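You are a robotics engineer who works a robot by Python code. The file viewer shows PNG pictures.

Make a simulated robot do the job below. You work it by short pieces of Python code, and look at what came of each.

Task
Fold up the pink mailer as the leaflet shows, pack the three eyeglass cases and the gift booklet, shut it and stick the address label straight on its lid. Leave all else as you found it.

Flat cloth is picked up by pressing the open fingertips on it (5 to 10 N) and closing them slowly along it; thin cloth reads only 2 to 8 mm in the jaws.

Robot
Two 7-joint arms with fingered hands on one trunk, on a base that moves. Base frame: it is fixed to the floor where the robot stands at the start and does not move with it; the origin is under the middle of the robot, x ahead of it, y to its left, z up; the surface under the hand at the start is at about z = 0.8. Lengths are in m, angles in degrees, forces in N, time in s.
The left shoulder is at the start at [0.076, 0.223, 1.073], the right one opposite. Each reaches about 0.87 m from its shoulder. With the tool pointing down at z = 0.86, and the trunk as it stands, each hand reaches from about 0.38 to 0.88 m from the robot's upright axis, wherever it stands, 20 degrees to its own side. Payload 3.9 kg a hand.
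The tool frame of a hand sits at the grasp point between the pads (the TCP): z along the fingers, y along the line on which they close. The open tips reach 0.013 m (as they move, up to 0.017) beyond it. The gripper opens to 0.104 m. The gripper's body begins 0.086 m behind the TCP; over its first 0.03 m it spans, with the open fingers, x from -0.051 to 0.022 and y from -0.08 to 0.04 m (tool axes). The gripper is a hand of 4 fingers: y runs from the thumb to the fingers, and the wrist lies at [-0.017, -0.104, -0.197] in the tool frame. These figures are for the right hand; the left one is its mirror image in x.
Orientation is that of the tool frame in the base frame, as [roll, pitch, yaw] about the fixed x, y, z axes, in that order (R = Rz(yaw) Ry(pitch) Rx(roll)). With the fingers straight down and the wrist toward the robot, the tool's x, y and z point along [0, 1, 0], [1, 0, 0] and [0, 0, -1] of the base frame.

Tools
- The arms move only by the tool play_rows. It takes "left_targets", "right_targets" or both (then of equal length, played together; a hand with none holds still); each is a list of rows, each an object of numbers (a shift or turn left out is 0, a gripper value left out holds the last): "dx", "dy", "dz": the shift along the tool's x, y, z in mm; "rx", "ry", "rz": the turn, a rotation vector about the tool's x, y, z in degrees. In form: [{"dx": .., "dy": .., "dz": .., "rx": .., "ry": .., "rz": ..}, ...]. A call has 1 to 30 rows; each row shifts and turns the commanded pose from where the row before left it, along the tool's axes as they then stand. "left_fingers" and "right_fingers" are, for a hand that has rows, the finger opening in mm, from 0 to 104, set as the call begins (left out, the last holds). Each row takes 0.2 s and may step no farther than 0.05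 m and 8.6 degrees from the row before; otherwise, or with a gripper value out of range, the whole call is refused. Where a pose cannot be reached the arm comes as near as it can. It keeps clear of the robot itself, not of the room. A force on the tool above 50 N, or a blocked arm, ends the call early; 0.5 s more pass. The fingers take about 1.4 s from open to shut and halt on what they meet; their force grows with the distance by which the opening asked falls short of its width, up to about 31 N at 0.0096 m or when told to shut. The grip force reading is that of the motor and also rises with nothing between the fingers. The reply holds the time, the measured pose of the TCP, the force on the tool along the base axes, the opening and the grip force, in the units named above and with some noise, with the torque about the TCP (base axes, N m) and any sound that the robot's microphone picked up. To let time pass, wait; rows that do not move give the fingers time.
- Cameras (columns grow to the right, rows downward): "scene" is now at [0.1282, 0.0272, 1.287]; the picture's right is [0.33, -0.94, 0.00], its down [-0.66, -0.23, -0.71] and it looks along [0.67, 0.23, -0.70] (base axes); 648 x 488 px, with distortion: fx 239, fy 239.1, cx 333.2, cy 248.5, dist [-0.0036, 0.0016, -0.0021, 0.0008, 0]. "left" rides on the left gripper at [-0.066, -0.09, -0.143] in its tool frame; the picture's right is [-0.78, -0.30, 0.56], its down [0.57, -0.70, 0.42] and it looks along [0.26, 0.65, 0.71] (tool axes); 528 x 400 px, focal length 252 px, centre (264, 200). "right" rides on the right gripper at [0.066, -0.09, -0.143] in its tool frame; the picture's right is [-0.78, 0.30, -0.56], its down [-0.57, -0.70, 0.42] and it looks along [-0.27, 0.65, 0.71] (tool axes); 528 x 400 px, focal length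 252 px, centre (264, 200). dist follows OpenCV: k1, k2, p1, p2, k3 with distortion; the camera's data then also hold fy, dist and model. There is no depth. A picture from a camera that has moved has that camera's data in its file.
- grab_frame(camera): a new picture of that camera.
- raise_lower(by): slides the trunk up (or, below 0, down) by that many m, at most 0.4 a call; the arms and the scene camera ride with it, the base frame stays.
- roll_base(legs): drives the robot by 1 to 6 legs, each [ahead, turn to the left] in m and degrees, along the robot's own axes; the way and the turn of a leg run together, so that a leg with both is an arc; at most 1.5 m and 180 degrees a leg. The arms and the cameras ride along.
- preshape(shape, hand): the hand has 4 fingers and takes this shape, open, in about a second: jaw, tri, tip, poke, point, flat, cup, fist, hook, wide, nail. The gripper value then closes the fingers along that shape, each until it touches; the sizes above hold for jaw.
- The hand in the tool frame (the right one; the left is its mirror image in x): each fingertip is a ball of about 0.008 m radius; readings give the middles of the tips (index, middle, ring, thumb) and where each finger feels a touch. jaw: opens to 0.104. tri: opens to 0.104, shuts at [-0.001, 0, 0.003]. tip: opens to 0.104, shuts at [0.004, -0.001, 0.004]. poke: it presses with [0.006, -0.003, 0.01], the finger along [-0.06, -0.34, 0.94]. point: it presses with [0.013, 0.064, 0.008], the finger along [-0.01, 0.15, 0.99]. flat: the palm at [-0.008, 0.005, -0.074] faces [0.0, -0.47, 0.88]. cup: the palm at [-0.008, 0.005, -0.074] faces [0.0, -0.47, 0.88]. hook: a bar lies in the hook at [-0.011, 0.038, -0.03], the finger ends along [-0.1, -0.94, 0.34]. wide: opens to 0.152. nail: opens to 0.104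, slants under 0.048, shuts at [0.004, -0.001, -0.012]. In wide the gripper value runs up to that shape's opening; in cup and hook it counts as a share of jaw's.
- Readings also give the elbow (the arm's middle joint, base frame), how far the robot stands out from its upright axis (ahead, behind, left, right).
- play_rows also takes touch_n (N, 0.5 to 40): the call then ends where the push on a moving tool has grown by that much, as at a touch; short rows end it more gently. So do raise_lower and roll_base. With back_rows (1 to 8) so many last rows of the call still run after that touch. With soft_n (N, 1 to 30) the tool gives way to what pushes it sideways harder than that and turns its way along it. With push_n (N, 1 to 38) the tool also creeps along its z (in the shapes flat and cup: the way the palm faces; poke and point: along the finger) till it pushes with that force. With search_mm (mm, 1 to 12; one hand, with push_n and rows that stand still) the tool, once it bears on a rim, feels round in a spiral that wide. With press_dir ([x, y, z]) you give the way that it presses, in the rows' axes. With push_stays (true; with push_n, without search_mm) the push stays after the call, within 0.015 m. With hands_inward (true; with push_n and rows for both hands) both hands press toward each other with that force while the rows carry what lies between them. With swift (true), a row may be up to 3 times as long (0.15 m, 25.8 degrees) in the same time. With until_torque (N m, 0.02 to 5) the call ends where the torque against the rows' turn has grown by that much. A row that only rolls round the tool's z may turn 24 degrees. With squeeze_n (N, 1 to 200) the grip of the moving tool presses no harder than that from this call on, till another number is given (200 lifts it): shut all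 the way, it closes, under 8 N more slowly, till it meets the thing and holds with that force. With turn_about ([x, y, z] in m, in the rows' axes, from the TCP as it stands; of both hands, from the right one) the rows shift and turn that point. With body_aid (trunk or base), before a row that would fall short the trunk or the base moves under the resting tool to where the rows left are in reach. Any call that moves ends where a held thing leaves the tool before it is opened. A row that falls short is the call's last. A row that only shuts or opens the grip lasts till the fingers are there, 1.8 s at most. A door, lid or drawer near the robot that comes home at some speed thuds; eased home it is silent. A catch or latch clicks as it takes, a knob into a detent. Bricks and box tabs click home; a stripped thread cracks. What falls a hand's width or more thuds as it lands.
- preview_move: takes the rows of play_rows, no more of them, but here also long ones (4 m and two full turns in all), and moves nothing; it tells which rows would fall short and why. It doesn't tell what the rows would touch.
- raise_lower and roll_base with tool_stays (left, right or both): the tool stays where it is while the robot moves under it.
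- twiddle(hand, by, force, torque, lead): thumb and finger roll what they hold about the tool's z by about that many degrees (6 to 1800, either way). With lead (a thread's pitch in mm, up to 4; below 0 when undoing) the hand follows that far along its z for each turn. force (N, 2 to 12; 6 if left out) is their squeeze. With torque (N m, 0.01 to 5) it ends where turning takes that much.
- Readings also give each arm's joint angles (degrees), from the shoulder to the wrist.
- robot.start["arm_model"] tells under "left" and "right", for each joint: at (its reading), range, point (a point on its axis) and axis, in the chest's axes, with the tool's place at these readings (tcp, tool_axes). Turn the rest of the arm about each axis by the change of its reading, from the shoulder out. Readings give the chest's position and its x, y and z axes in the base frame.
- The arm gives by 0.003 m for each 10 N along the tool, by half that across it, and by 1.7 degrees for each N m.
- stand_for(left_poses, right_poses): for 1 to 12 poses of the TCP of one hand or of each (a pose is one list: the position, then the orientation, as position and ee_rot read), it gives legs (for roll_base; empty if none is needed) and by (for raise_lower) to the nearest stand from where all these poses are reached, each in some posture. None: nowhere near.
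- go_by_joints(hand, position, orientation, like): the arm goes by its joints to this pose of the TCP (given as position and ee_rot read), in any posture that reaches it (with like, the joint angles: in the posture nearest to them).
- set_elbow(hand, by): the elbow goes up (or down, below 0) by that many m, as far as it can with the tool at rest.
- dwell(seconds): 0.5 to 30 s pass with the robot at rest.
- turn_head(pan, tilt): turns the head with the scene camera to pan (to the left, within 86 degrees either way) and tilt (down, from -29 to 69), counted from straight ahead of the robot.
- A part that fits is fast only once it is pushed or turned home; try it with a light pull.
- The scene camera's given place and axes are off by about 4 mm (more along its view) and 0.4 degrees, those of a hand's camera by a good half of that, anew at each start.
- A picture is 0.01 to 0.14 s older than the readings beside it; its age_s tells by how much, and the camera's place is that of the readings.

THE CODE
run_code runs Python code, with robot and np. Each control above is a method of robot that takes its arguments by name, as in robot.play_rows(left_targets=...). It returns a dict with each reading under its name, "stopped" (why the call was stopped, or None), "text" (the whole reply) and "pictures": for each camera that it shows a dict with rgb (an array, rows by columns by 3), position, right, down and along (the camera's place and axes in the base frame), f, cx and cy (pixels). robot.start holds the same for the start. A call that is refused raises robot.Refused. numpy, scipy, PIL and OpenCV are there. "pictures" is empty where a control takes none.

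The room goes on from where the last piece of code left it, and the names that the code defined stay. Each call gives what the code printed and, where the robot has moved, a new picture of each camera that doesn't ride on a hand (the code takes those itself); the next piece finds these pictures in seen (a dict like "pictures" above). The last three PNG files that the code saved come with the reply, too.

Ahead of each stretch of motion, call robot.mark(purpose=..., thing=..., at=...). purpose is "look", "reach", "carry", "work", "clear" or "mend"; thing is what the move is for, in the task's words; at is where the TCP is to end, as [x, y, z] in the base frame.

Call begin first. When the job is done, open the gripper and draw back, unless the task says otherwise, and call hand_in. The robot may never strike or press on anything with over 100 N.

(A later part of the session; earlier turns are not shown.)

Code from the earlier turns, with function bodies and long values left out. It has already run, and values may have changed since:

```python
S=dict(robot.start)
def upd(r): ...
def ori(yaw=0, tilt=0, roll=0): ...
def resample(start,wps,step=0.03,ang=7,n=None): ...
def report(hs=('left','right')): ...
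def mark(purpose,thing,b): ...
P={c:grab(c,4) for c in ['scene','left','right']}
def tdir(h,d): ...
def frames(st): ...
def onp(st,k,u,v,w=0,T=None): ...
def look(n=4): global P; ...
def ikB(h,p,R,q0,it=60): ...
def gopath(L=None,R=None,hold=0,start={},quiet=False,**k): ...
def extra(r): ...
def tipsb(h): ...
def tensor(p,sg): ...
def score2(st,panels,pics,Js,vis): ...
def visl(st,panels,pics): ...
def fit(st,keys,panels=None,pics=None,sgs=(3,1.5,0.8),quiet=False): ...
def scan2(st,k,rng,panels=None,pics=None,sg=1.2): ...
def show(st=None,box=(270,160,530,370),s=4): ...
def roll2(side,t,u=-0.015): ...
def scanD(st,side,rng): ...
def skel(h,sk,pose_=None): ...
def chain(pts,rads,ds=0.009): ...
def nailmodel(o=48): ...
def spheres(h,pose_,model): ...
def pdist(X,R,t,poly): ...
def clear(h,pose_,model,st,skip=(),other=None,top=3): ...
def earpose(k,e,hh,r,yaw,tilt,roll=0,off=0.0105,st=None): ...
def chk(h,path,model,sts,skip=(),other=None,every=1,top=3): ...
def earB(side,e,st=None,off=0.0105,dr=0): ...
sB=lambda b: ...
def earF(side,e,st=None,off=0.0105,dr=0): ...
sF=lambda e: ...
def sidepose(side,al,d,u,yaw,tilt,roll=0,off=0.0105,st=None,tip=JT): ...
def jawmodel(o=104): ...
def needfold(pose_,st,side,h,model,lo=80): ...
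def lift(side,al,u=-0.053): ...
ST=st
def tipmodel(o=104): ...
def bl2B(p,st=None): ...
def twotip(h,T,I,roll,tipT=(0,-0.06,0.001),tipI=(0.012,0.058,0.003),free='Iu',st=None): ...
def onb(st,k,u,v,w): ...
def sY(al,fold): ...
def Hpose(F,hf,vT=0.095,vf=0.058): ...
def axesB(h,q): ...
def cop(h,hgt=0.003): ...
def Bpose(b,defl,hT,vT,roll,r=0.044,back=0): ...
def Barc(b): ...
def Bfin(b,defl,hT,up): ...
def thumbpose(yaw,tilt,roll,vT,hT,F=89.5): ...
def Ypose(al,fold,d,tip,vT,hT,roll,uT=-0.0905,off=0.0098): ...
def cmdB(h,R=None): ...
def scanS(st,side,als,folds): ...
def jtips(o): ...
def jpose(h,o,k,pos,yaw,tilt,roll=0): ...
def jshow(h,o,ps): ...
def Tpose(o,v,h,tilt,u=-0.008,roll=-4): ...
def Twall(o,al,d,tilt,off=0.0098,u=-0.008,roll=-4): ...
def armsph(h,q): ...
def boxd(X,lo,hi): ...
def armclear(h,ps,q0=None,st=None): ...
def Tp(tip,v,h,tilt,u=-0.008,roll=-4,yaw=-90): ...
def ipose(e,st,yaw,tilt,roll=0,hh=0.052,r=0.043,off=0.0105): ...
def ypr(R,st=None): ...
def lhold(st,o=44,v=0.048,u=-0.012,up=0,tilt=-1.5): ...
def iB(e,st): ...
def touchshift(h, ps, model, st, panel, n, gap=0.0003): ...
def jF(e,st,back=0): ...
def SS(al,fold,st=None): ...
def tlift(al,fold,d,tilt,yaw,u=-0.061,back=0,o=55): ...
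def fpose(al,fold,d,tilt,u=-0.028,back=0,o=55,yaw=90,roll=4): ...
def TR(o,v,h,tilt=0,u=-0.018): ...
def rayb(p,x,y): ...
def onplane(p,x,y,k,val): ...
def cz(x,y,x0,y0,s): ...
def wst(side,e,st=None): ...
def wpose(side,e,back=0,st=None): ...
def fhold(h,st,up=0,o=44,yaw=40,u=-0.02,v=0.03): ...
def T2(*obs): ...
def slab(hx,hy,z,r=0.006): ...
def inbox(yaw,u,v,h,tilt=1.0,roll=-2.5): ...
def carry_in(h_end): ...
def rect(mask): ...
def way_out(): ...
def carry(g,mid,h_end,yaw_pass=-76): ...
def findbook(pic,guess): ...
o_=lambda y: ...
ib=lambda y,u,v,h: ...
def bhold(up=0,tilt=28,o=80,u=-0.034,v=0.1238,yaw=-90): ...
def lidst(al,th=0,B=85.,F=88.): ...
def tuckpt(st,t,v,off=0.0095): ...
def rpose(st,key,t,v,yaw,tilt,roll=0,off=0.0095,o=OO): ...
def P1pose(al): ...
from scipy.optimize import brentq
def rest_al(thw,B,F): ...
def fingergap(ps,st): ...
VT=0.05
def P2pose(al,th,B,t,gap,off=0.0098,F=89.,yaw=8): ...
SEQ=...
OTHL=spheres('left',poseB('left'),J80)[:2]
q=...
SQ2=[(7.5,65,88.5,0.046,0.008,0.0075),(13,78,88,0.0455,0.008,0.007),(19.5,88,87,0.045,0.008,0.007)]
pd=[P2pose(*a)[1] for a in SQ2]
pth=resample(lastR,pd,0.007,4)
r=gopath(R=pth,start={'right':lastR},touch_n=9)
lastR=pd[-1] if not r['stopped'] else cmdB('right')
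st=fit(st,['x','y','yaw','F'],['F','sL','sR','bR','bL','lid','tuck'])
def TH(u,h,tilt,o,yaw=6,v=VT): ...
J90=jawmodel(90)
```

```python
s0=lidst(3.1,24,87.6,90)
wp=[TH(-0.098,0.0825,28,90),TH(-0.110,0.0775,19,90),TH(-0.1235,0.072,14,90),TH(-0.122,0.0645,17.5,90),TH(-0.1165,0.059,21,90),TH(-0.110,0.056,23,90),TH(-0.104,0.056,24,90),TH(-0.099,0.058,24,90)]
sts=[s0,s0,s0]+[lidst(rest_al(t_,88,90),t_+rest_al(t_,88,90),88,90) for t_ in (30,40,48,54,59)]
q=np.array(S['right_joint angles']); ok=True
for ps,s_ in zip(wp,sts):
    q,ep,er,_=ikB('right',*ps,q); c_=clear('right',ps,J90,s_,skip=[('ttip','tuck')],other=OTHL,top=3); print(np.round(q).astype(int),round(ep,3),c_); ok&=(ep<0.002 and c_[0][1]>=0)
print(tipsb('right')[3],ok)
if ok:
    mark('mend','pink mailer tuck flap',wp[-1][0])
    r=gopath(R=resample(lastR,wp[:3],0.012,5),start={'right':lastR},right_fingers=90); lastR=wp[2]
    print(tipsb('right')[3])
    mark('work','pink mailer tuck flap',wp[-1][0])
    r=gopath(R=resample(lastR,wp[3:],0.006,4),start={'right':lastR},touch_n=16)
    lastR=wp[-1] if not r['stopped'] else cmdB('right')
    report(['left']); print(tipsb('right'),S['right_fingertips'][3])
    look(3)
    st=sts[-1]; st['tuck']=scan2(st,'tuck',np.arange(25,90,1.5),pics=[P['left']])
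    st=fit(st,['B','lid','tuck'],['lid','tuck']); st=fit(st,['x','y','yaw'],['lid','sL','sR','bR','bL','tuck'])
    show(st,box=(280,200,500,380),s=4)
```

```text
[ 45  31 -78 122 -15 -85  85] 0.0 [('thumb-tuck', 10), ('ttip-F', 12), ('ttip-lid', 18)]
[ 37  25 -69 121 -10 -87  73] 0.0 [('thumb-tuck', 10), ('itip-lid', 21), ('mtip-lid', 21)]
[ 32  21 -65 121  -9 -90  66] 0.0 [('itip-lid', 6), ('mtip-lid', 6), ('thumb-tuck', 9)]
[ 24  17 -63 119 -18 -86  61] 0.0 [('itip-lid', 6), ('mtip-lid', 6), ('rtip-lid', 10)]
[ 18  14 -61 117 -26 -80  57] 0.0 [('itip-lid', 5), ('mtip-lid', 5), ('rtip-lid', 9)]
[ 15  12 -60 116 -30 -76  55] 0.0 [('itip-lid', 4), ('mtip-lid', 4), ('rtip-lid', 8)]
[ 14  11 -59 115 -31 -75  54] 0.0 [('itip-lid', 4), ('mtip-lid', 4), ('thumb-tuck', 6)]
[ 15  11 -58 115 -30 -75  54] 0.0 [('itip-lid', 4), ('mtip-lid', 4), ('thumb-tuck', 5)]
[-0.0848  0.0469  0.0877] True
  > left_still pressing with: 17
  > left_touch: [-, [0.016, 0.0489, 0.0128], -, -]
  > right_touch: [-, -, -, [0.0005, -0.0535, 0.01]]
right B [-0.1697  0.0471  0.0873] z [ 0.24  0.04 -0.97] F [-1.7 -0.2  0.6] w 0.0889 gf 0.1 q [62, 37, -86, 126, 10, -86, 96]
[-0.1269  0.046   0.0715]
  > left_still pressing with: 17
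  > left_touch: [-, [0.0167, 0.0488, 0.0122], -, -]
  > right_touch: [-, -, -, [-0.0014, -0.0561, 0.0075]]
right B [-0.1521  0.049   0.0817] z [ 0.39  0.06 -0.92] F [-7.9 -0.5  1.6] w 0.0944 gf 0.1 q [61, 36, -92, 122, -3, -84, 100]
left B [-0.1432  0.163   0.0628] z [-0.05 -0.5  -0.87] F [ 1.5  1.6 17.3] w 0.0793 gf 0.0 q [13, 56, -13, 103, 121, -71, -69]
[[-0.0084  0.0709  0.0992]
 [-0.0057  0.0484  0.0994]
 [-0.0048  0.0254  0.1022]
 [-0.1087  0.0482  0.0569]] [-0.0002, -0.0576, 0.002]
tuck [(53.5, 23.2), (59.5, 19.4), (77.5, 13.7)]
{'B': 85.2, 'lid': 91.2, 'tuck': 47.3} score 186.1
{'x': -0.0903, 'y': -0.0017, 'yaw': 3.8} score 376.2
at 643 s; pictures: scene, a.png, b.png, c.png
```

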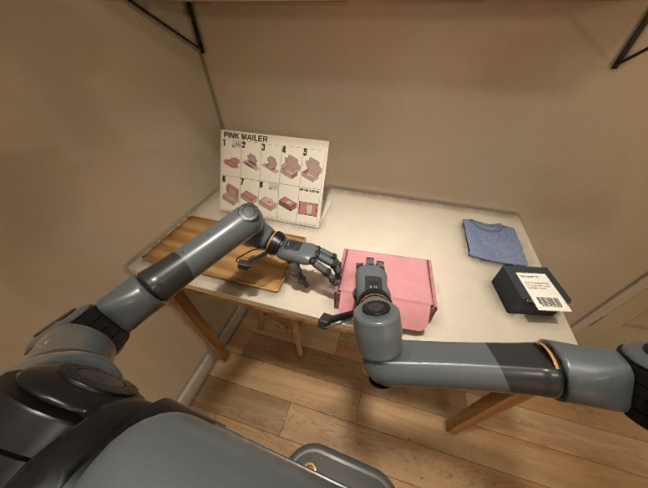

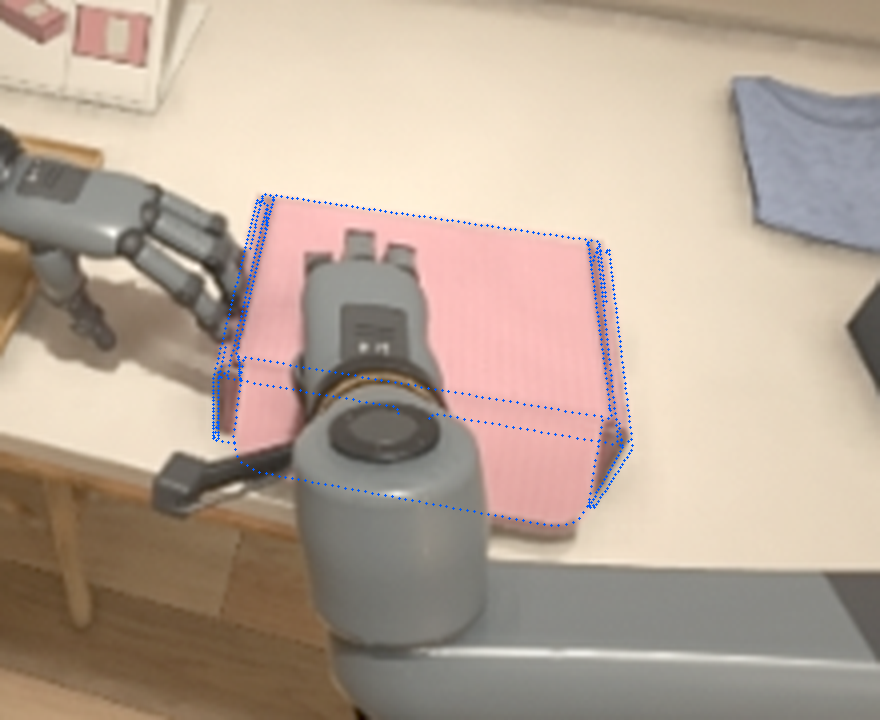

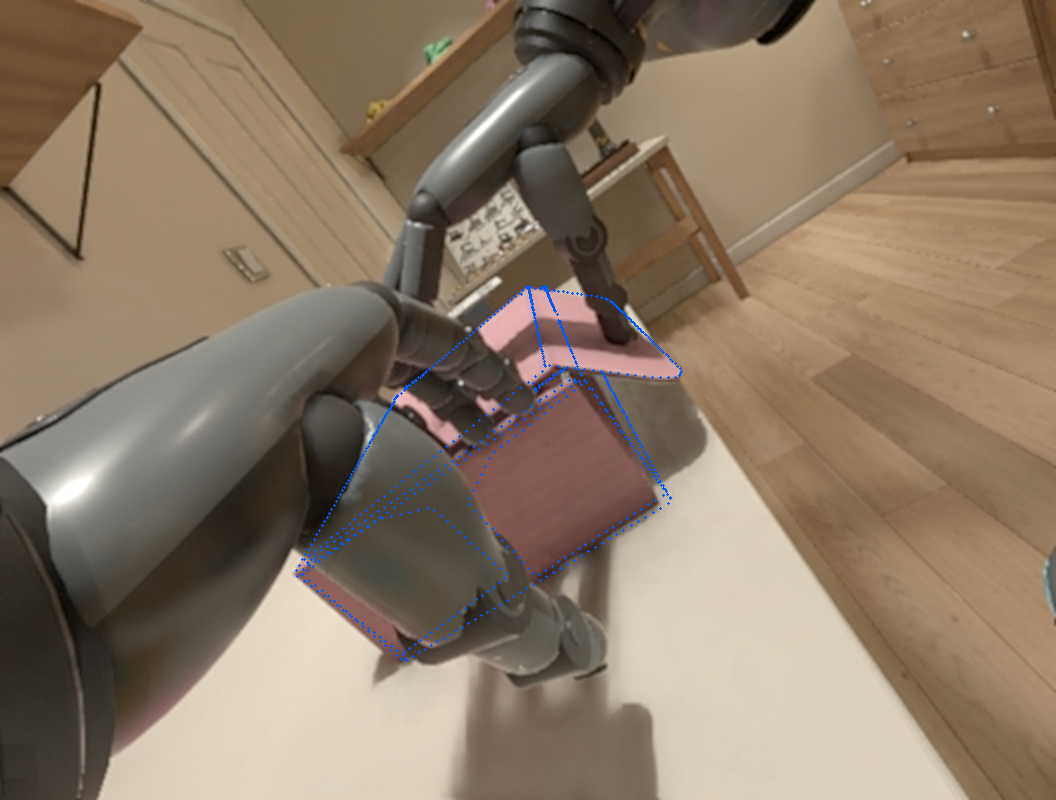

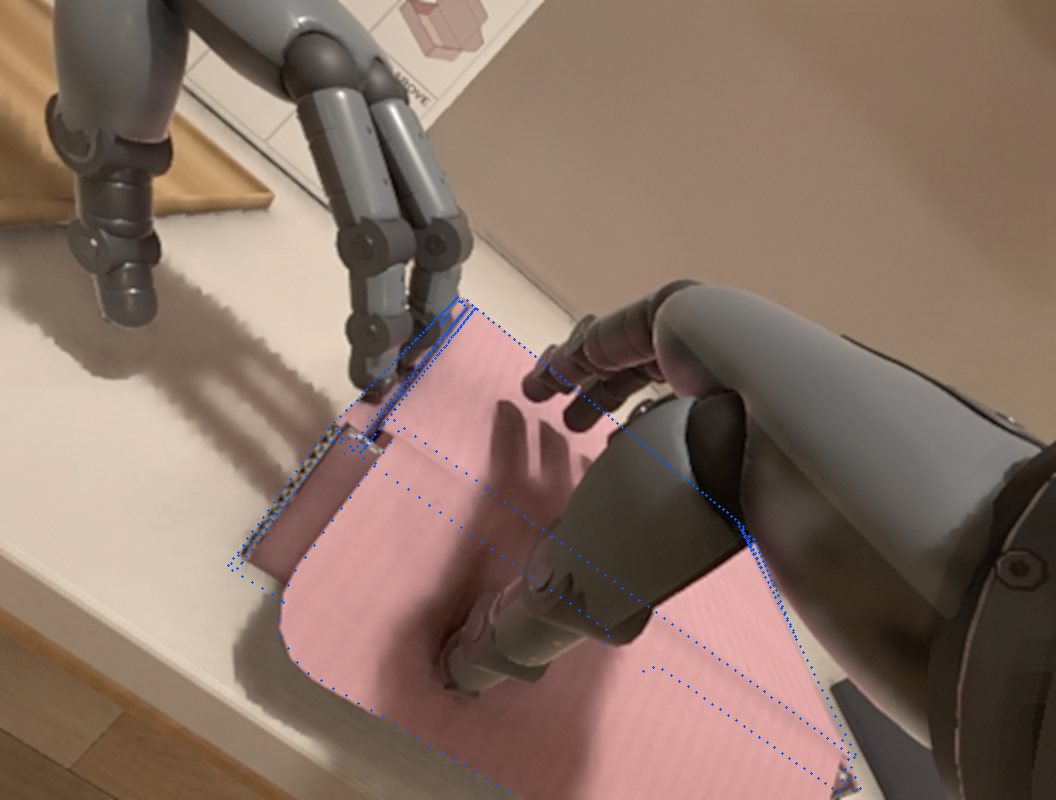

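```python
ST.update(x=-0.0905,y=-0.0018,yaw=3.8)
dn=tdir('left',[0,0,-1])
r=upd(robot.play_rows(left_targets=[{}]*3,push_n=27,push_stays=True,press_dir=dn)); extra(r); report()
print(tipsb('left'),tipsb('right')[3])
def thm(al,th,B,t): return onp(lidst(al,th,B,90),'tuck',0.309+t,0.048,-0.0085)
base_=thm(3.6,47.3,85.2,0.048); print(np.round(onb(lidst(3.6,47.3,85.2,90),'tuck',0.309+0.048,0.048,-0.0085),4))
c0=lastR
LK=[(5.3,52,85,0.0475),(7.5,57,84.8,0.047),(9.5,62,84.6,0.0467),(11.5,67,84.5,0.0463)]
pth=[(c0[0]+thm(*a)-base_,c0[1]) for a in LK]
print([np.round(p[0]-c0[0],4) for p in pth])
r=gopath(R=pth,start={'right':lastR},touch_n=7)
lastR=pth[-1] if not r['stopped'] else cmdB('right')
report(['left']); print(tipsb('right')[3],S['right_fingertips'][3])
def check(st,rl=np.arange(60,95,1.),rt=np.arange(25,115,1.5)):
    look(3); st=dict(st); best=None; Js=[tensor(P['left'],1.5)]
    for l in rl:
        for t_ in rt:
            s_={**st,'lid':l,'tuck':t_}; sc=score2(s_,['tuck'],[P['left']],Js,VIS0 if False else visl(s_,['tuck'],[P['left']]))
            if best is None or sc>best[0]: best=(sc,l,t_)
    print('grid',best); st.update(lid=best[1],tuck=best[2])
    st=fit(st,['B','lid','tuck'],['lid','tuck']); st=fit(st,['x','y','yaw'],['lid','sL','sR','bR','bL','tuck'])
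    print('alpha',round(180-st['B']-st['lid'],1)); show(st,box=(280,200,500,380),s=4); return st
st=check(lidst(11.5,67,84.5,90),np.arange(80,94,1.5),np.arange(35,75,3.))
```

```text
> left_mean force: [1.68, 3.74, 21.6]
  > left_still pressing with: 27
  > left_touch: [-, [0.0156, 0.0509, 0.0117], -, -]
  > right_mean force: [-6.21, -3.88, 1.6]
  > right_touch: [-, -, -, [-0.0009, -0.0495, 0.0093]]
left B [-0.1422  0.1631  0.0601] z [-0.04 -0.5  -0.86] F [ 2.5  3.8 23.3] w 0.0799 gf 0.1 q [13, 56, -13, 102, 121, -71, -70]
right B [-0.1508  0.0477  0.0828] z [ 0.4   0.05 -0.92] F [-7.  -2.3  2.6] w 0.0893 gf 0.0 q [62, 37, -92, 122, -3, -84, 100]
[[-0.0536  0.1255  0.0805]
 [-0.0323  0.1223  0.0821]
 [-0.0086  0.1243  0.0814]
 [-0.0397  0.2085  0.0333]] [-0.1046  0.0493  0.0589]
[-0.1096  0.048   0.0575]
[array([0.0024, 0.0002, 0.0029]), array([0.0051, 0.0003, 0.0073]), array([0.008 , 0.0005, 0.011 ]), array([0.011 , 0.0007, 0.0148])]
  > left_still pressing with: 27
  > left_touch: [-, [0.0148, 0.0515, 0.0128], -, -]
  > right_touch: [-, -, -, [0.0006, -0.051, 0.0102]]
right B [-0.1414  0.0505  0.0977] z [ 0.39  0.06 -0.92] F [-4.6  0.4  1.9] w 0.0891 gf 0.0 q [62, 37, -89, 122, -1, -83, 99]
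left B [-0.1421  0.1629  0.0599] z [-0.03 -0.51 -0.86] F [ 2.6  4.3 25.8] w 0.0799 gf 0.1 q [13, 56, -13, 102, 121, -71, -70]
[-0.094   0.0531  0.0733] [0.001, -0.0526, 0.0037]
grid (30.55724023438231, np.float64(93.5), np.float64(35.0))
{'B': 83.4, 'lid': 93.7, 'tuck': 36.3} score 208.6
{'x': -0.0899, 'y': -0.0019, 'yaw': 4.3} score 382.5
alpha 2.9
at 646 s; pictures: scene, a.png, b.png, c.png
```

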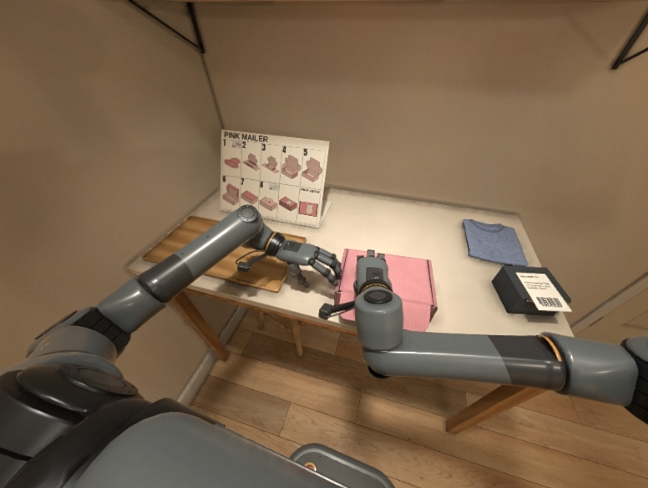

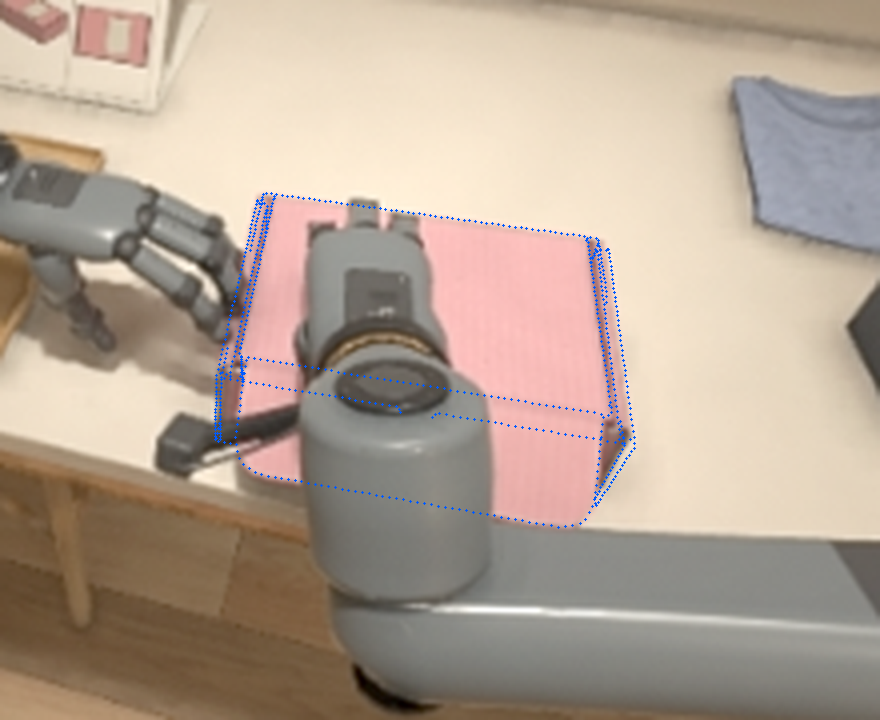

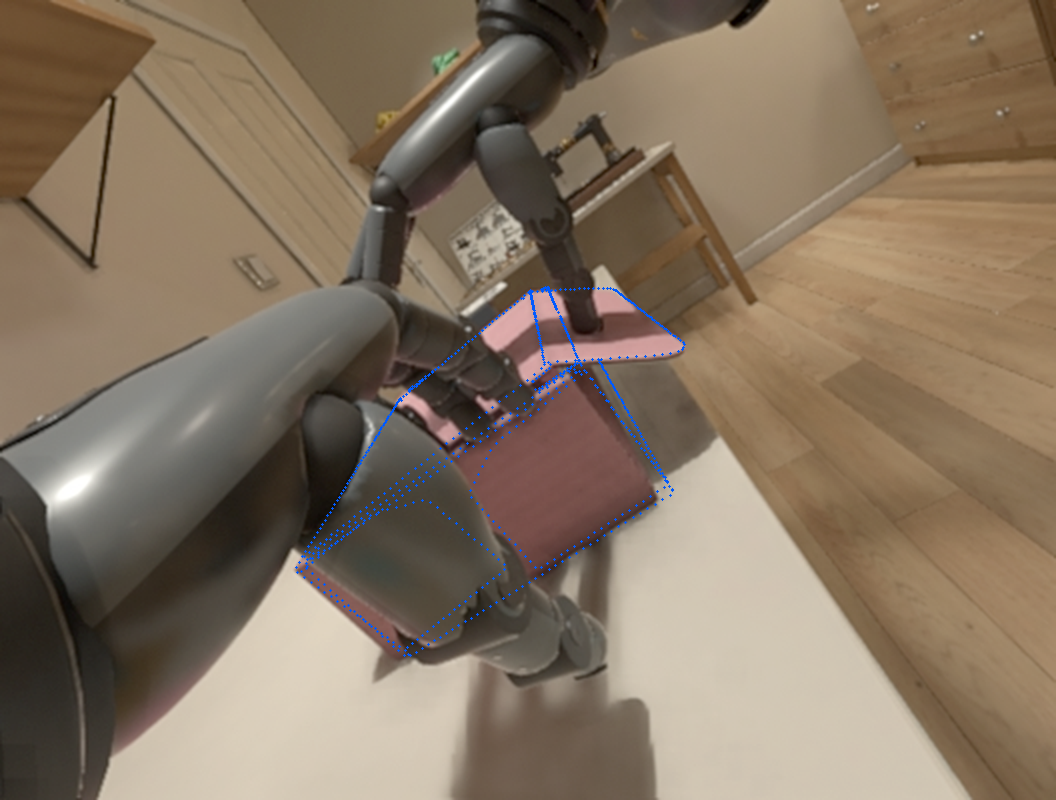

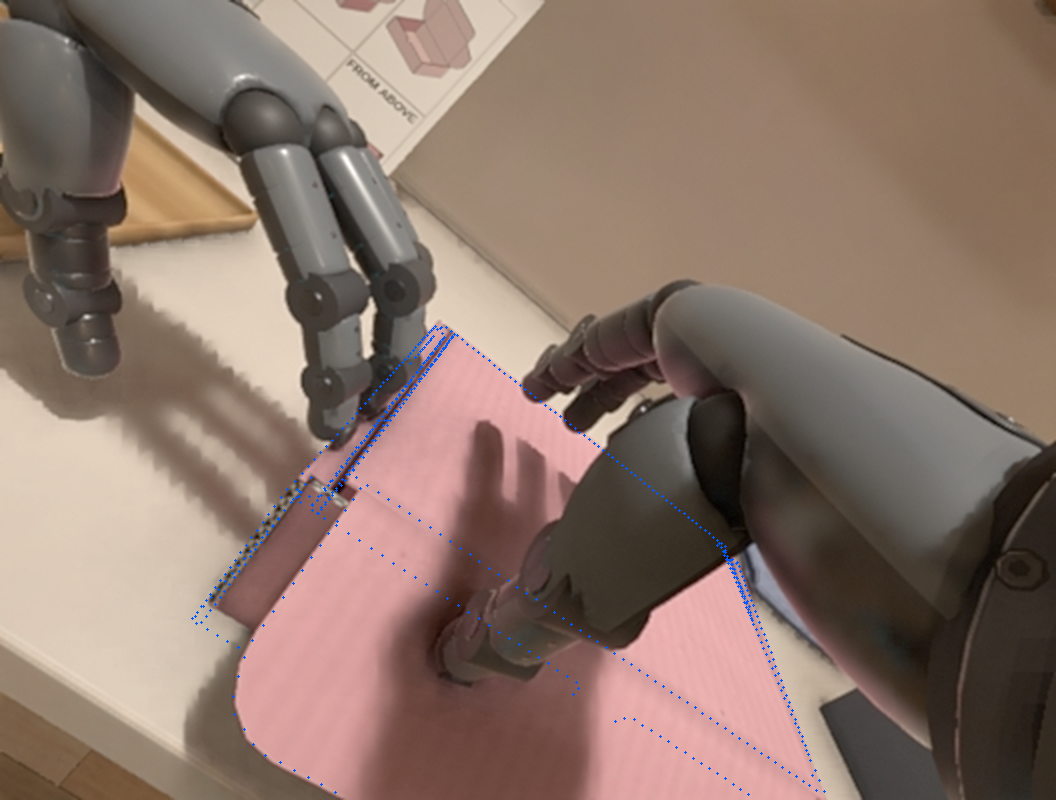

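```python
ST.update(x=-0.090,y=-0.0019,yaw=4.3)
def fgap(ps,st):
    T=frames(st)['lid']; X=spheres('right',ps,{k:J90[k] for k in ('itip','mtip')})[0]
    return (-((X-T[1])@T[0])[:,2]).min()-0.0102
def THg(u,h,st,gap,yaw=3,v=0.055):
    tl=brentq(lambda t_:fgap(TH(u,h,t_,90,yaw,v),st)-gap,-25,60); return TH(u,h,tl,90,yaw,v),tl
s5=lidst(4.5,24,86,90)
wa=[TH(-0.100,0.0765,22,90,3,0.053),THg(-0.118,0.077,s5,0.004)[0],THg(-0.136,0.0735,s5,0.0)[0],THg(-0.147,0.067,s5,0.0)[0],THg(-0.148,0.061,s5,0.0)[0]]
q=np.array(S['right_joint angles']); ok=True
for ps in wa:
    q,ep,er,_=ikB('right',*ps,q); c_=clear('right',ps,J90,s5,other=OTHL,top=4); print(np.round(q).astype(int),round(ep,3),c_); ok&=ep<0.002
print(onb(s5,'tuck',0.377,0,-0.0015))
if ok:
    mark('mend','pink mailer tuck flap',wa[-1][0])
    r=gopath(R=resample(lastR,wa,0.011,4),start={'right':lastR}); lastR=wa[-1]
    print(tipsb('right'))
    st=check(s5,np.arange(80,94,1.5),np.arange(12,40,3.))
    print(onb(st,'tuck',0.377,0.055,-0.0015))
```

```text
[ 50  32 -79 121  -5 -86  87] 0.0 [('ttip-tuck', -8), ('thumb-tuck', 2), ('ttip-F', 12), ('thumb-F', 18)]
[ 49  30 -74 122   6 -90  81] 0.0 [('ttip-tuck', -2), ('itip-lid', 5), ('mtip-lid', 5), ('thumb-tuck', 8)]
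[ 44  28 -73 124   2 -92  79] 0.0 [('itip-lid', 1), ('mtip-lid', 1), ('ttip-tuck', 1), ('rtip-lid', 5)]
[ 32  24 -71 124 -13 -91  72] 0.0 [('itip-lid', 1), ('mtip-lid', 1), ('rtip-lid', 5), ('ttip-tuck', 5)]
[ 19  17 -66 122 -26 -85  61] 0.0 [('itip-lid', 1), ('mtip-lid', 1), ('rtip-lid', 5), ('ttip-tuck', 6)]
[-1.34493876e-01  1.08677088e-18  6.57364429e-02]
  > left_still pressing with: 27
  > left_touch: [-, [0.0158, 0.0489, 0.012], -, -]
  > right_touch: [[0.0124, 0.05, 0.0107], [-0.0098, 0.0508, 0.0109], -, -]
right B [-0.1951  0.0459  0.0812] z [ 0.34  0.04 -0.94] F [0.7 1.  1.4] w 0.0887 gf 0.0 q [61, 36, -93, 128, -1, -91, 101]
[[-0.0508  0.0697  0.0958]
 [-0.0494  0.047   0.096 ]
 [-0.0496  0.0241  0.099 ]
 [-0.1513  0.053   0.0594]]
grid (43.31160235527307, np.float64(87.5), np.float64(27.0))
{'B': 84.7, 'lid': 88.7, 'tuck': 26.5} score 244.0
{'x': -0.0901, 'y': -0.0018, 'yaw': 4.2} score 385.1
alpha 6.6
[-0.13210231  0.055       0.0709257 ]
at 648 s; pictures: scene, a.png, b.png, c.png
```

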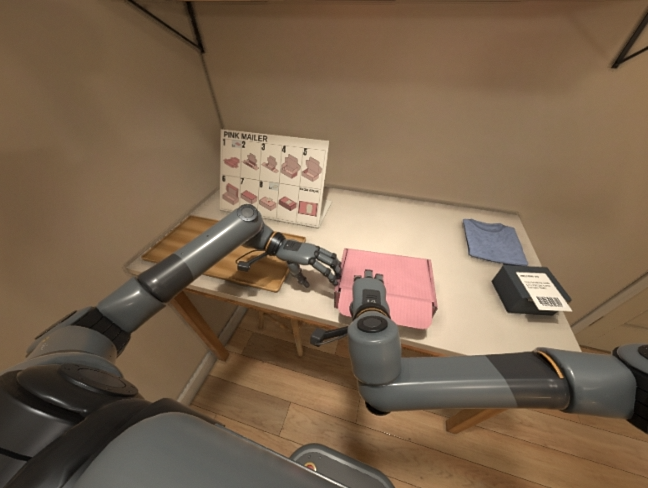

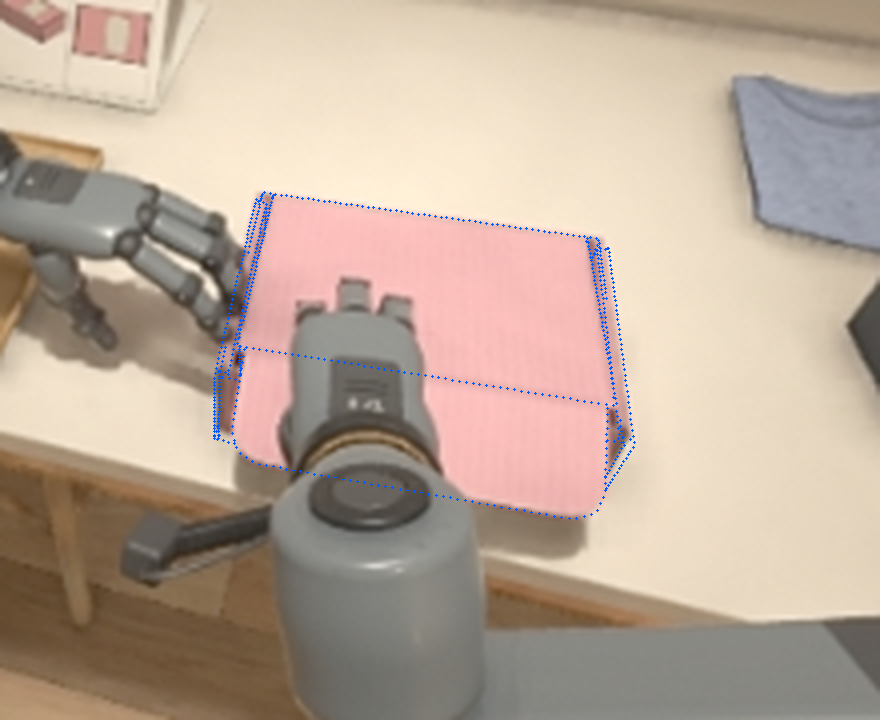

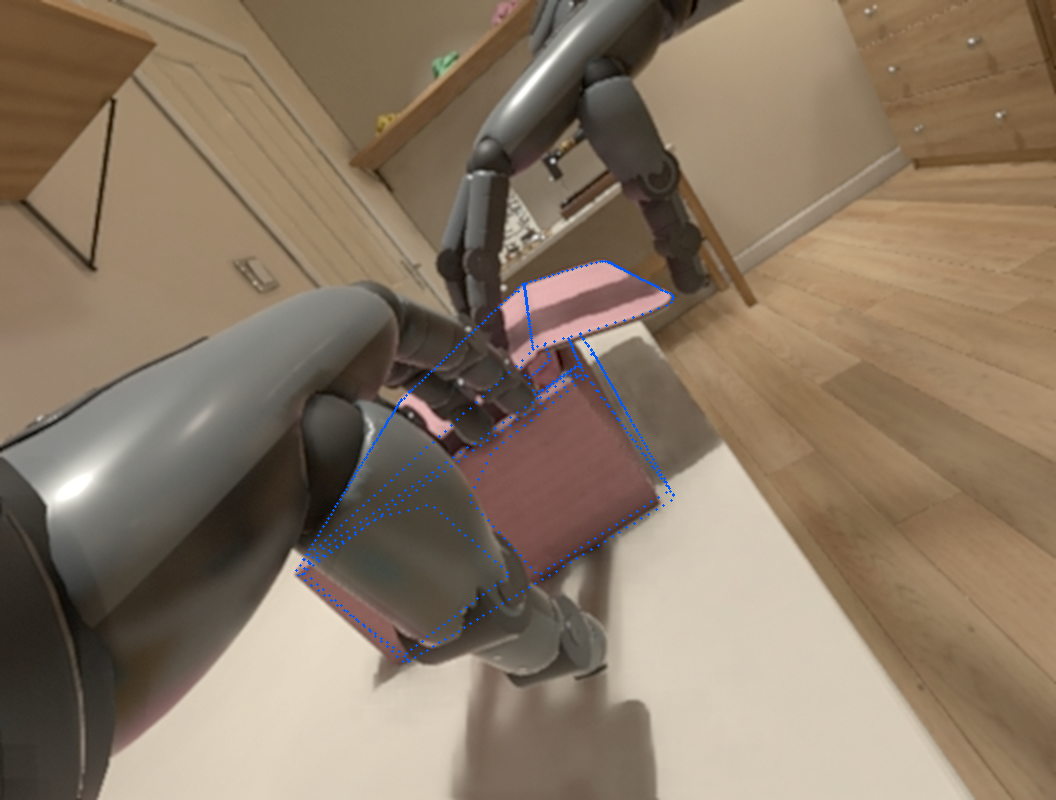

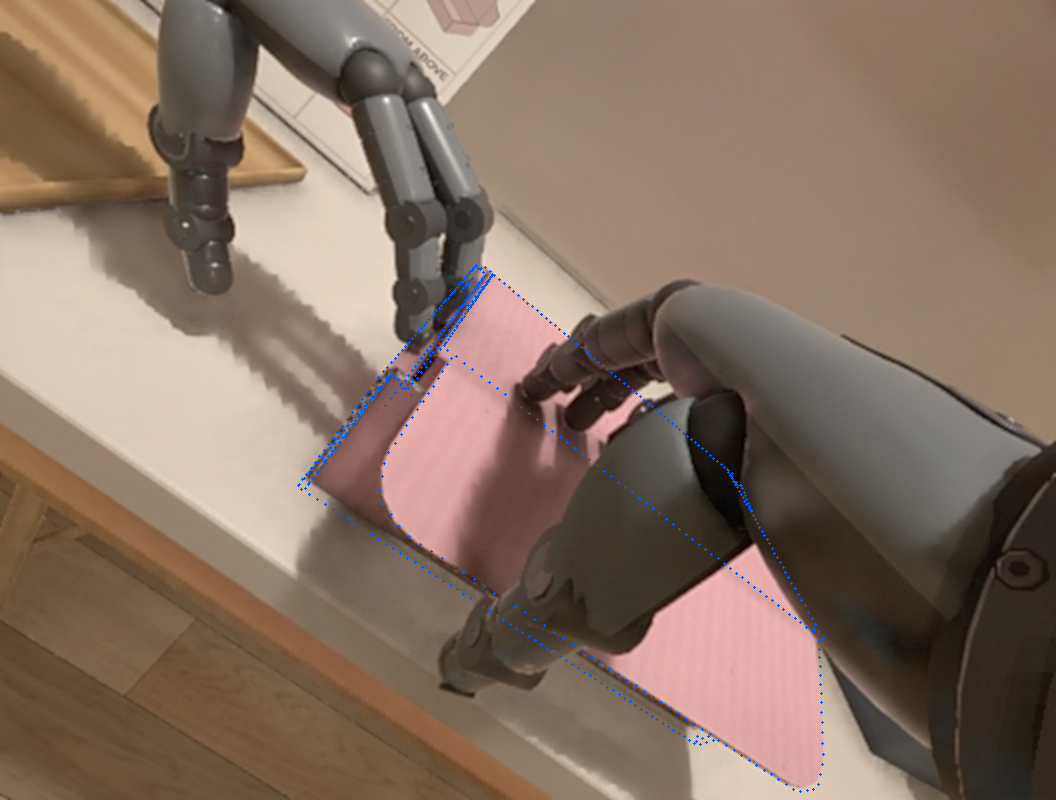

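```python
def edgepose(al,th,B,c,gap,dh=-0.0045):
    s_=lidst(al,th,B,90); tp_=onb(s_,'tuck',0.377,0.055,-0.0015)
    ps,tl=THg(tp_[0]-0.0075+c,tp_[2]+dh,s_,gap); return ps,tl,s_,tp_
EB=[(6,26.5,84.7,-0.004,-0.001),(7,30,84.5,0.001,0.001),(10.5,40,84,0.002,0.005),(15.5,55,83.5,0.0035,0.006),(21,70,83.5,0.004,0.006),(26.5,82,83.5,0.004,0.006),(31,92,83.5,0.004,0.005),(33,100,83.5,0.004,0.004),(33,105,83.5,0.004,0.003)]
q=np.array(S['right_joint angles'])
for a in EB:
    ps,tl,s_,tp_=edgepose(*a); q,ep,er,_=ikB('right',*ps,q); print(a[:2],round(tl,1),np.round(tp_[[0,2]],4),round(ep,3),clear('right',ps,J90,s_,skip=[('ttip','tuck')],other=OTHL,top=3))
pd=[edgepose(*a)[0] for a in EB[:5]]
mark('work','pink mailer tuck flap',edgepose(*EB[-1])[0][0])
r=gopath(R=resample(lastR,pd,0.006,3),start={'right':lastR},touch_n=10)
lastR=pd[-1] if not r['stopped'] else cmdB('right')
print(tipsb('right'),S['right_fingertips'][3])
st=check(edgepose(*EB[4])[2],np.arange(66,94,2.),np.arange(20,85,3.))
print(onb(st,'tuck',0.377,0.055,-0.0015))
```

```text
(6, 26.5) 19.4 [-0.1321  0.0685] 0.0 [('itip-lid', 0), ('mtip-lid', 0), ('rtip-lid', 4)]
(7, 30) 21.7 [-0.1305  0.0684] 0.0 [('itip-lid', 2), ('mtip-lid', 2), ('thumb-tuck', 5)]
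(10.5, 40) 27.4 [-0.1251  0.0708] 0.0 [('thumb-tuck', 4), ('itip-lid', 6), ('mtip-lid', 6)]
(15.5, 55) 32.3 [-0.1149  0.074 ] 0.0 [('thumb-tuck', 4), ('itip-lid', 7), ('mtip-lid', 7)]
(21, 70) 34.3 [-0.1026  0.0799] 0.0 [('thumb-tuck', 3), ('itip-lid', 7), ('mtip-lid', 7)]
(26.5, 82) 32.8 [-0.0906  0.0887] 0.0 [('thumb-tuck', 3), ('itip-lid', 7), ('mtip-lid', 7)]
(31, 92) 28.3 [-0.0792  0.0959] 0.0 [('thumb-tuck', 3), ('itip-lid', 6), ('mtip-lid', 6)]
(33, 100) 24.5 [-0.07    0.0972] 0.0 [('thumb-tuck', 2), ('itip-lid', 5), ('mtip-lid', 5)]
(33, 105) 22.4 [-0.0645  0.095 ] 0.0 [('thumb-tuck', 2), ('itip-lid', 4), ('mtip-lid', 4)]
  > left_still pressing with: 27
  > left_touch: [-, [0.0148, 0.0488, 0.0124], -, -]
  > right_touch: [-, -, -, [0.0036, -0.0287, -0.056]]
right B [-0.1607  0.0481  0.1071] z [ 0.56  0.08 -0.83] F [-1.6 -0.4  0.8] w 0.0874 gf 0.0 q [62, 36, -96, 123, -16, -89, 105]
[[-0.0222  0.0701  0.1336]
 [-0.0211  0.0467  0.1332]
 [-0.0209  0.0235  0.1364]
 [-0.1101  0.0529  0.0738]] [0.0, -0.0546, 0.003]
grid (34.735399160521716, np.float64(72.0), np.float64(26.0))
{'B': 80.0, 'lid': 75.8, 'tuck': 23.7} score 240.4
{'x': -0.0873, 'y': -0.0011, 'yaw': 4.6} score 347.9
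alpha 24.2
[-0.11706286  0.055       0.13970365]
at 650 s; pictures: scene, a.png, b.png, c.png
```

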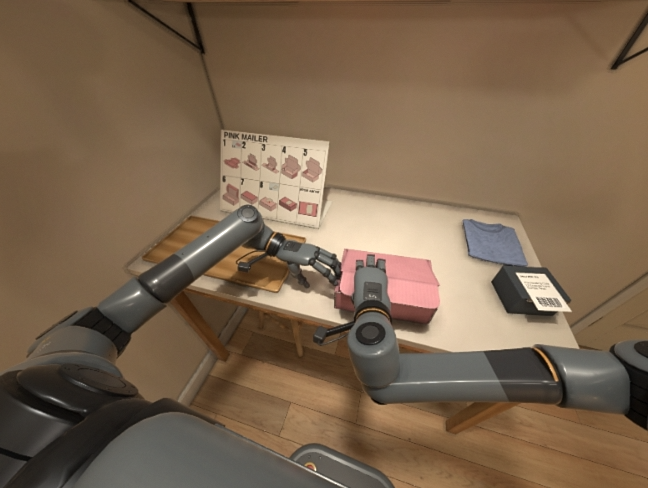

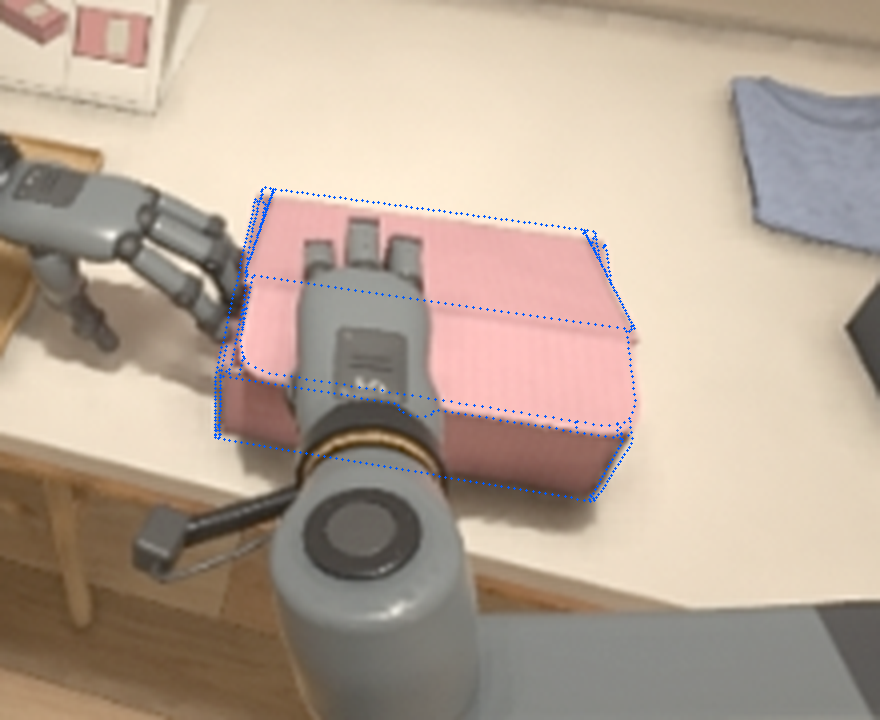

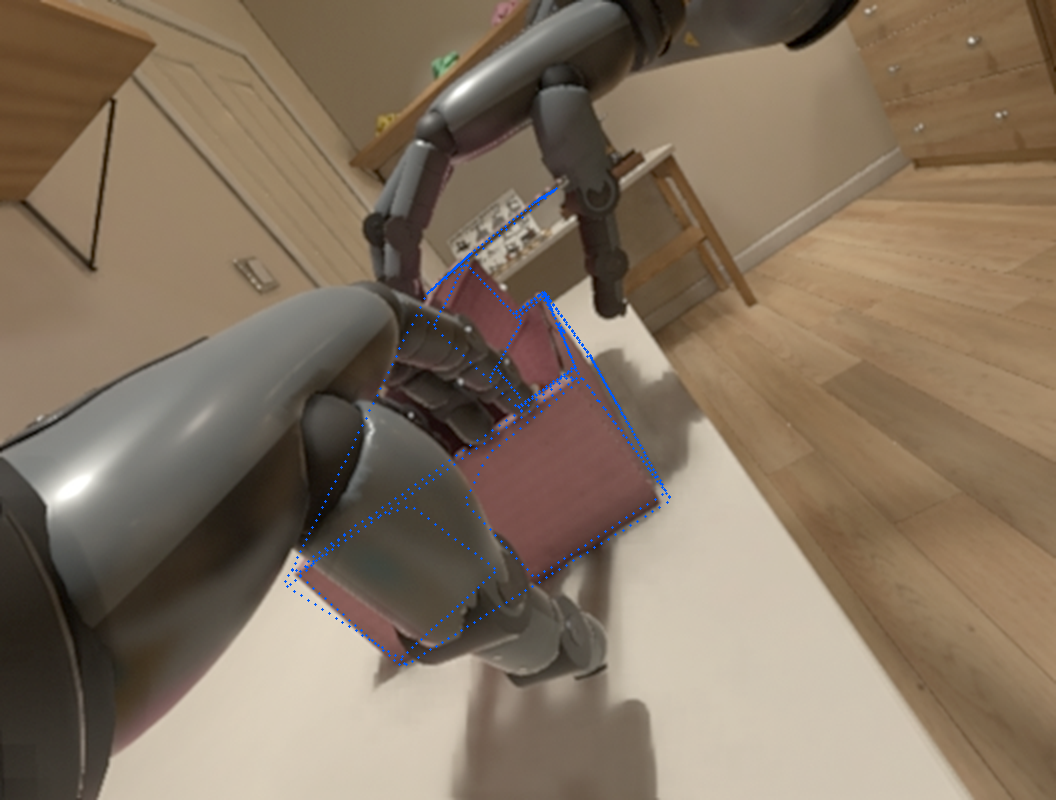

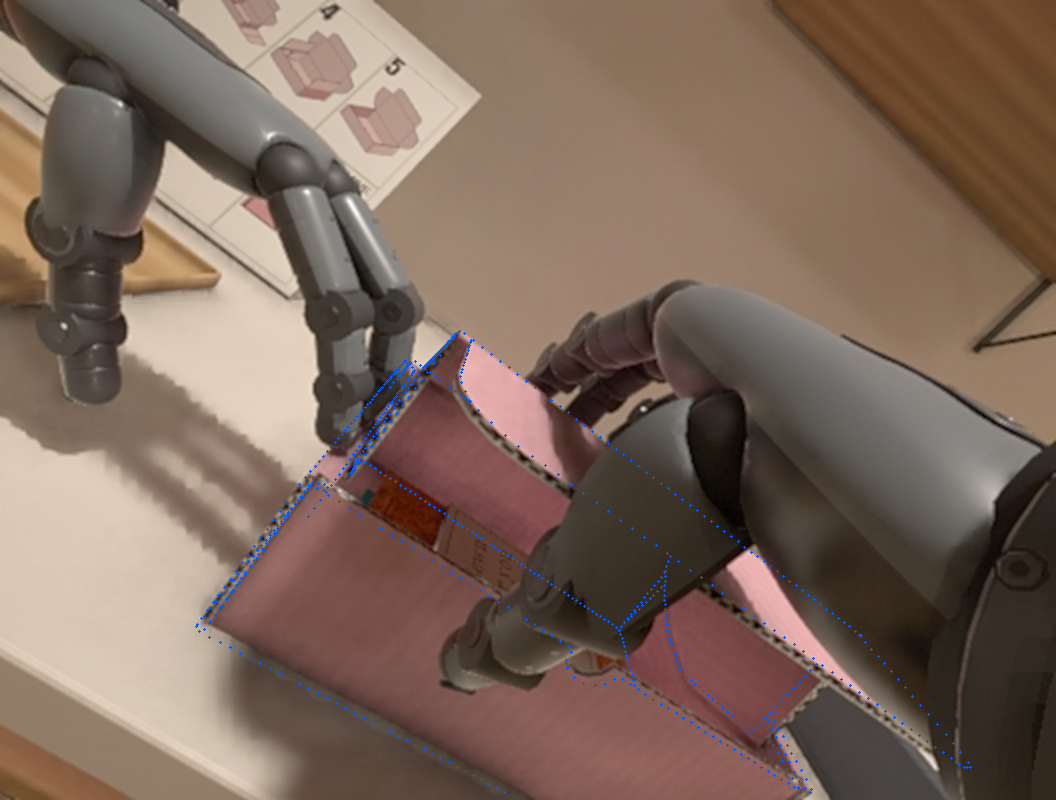

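```python
ST.update(x=-0.090,y=-0.0018,yaw=4.3)
s6=lidst(4.5,25,86,90)   # true lid is about 1.5 deg above what fgap assumes
wa=[TH(-0.125,0.080,29,90,3,0.055),TH(-0.140,0.083,22,90,3,0.055),TH(-0.149,0.079,17,90,3,0.055),THg(-0.151,0.074,s6,0.0)[0]]
for ps,al in zip(wa,(22,17,11,6)): print(clear('right',ps,J90,lidst(al,24,86,90),other=OTHL,top=4))
mark('mend','pink mailer tuck flap',wa[-1][0])
r=gopath(R=resample(lastR,wa,0.011,4),start={'right':lastR}); lastR=wa[-1]
print(tipsb('right'),S['right_fingertips'][3])
st=check(s6,np.arange(80,94,1.5),np.arange(15,36,3.))
print(onb(st,'tuck',0.377,0.055,-0.0015),st['x'],st['y'])
```

```text
[('itip-lid', -3), ('mtip-lid', -3), ('rtip-lid', 0), ('thumb-tuck', 0)]
[('itip-lid', -3), ('mtip-lid', -2), ('rtip-lid', 1), ('index-lid', 6)]
[('itip-lid', -2), ('mtip-lid', -2), ('rtip-lid', 2), ('index-lid', 8)]
[('itip-lid', -3), ('mtip-lid', -3), ('rtip-lid', 1), ('index-lid', 7)]
  > left_still pressing with: 27
  > left_touch: [-, [0.0147, 0.0497, 0.012], -, -]
  > right_touch: [-, [-0.0108, 0.0559, 0.0127], -, -]
right B [-0.1972  0.0459  0.0889] z [ 0.22  0.03 -0.98] F [0.6 0.3 1.1] w 0.0879 gf 0.1 q [62, 37, -87, 129, 11, -90, 98]
[[-0.0539  0.07    0.0966]
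 [-0.0505  0.0465  0.0966]
 [-0.0498  0.0243  0.0996]
 [-0.1544  0.0538  0.0741]] [0.0007, -0.0531, 0.0033]
grid (38.32331239537453, np.float64(89.0), np.float64(24.0))
{'B': 84.5, 'lid': 89.6, 'tuck': 24.7} score 224.3
{'x': -0.0896, 'y': -0.0018, 'yaw': 4.3} score 360.1
alpha 5.9
[-0.13246244  0.055       0.07008602] -0.08955051501834008 -0.001826983066321499
at 652 s; pictures: scene, a.png, b.png, c.png
```

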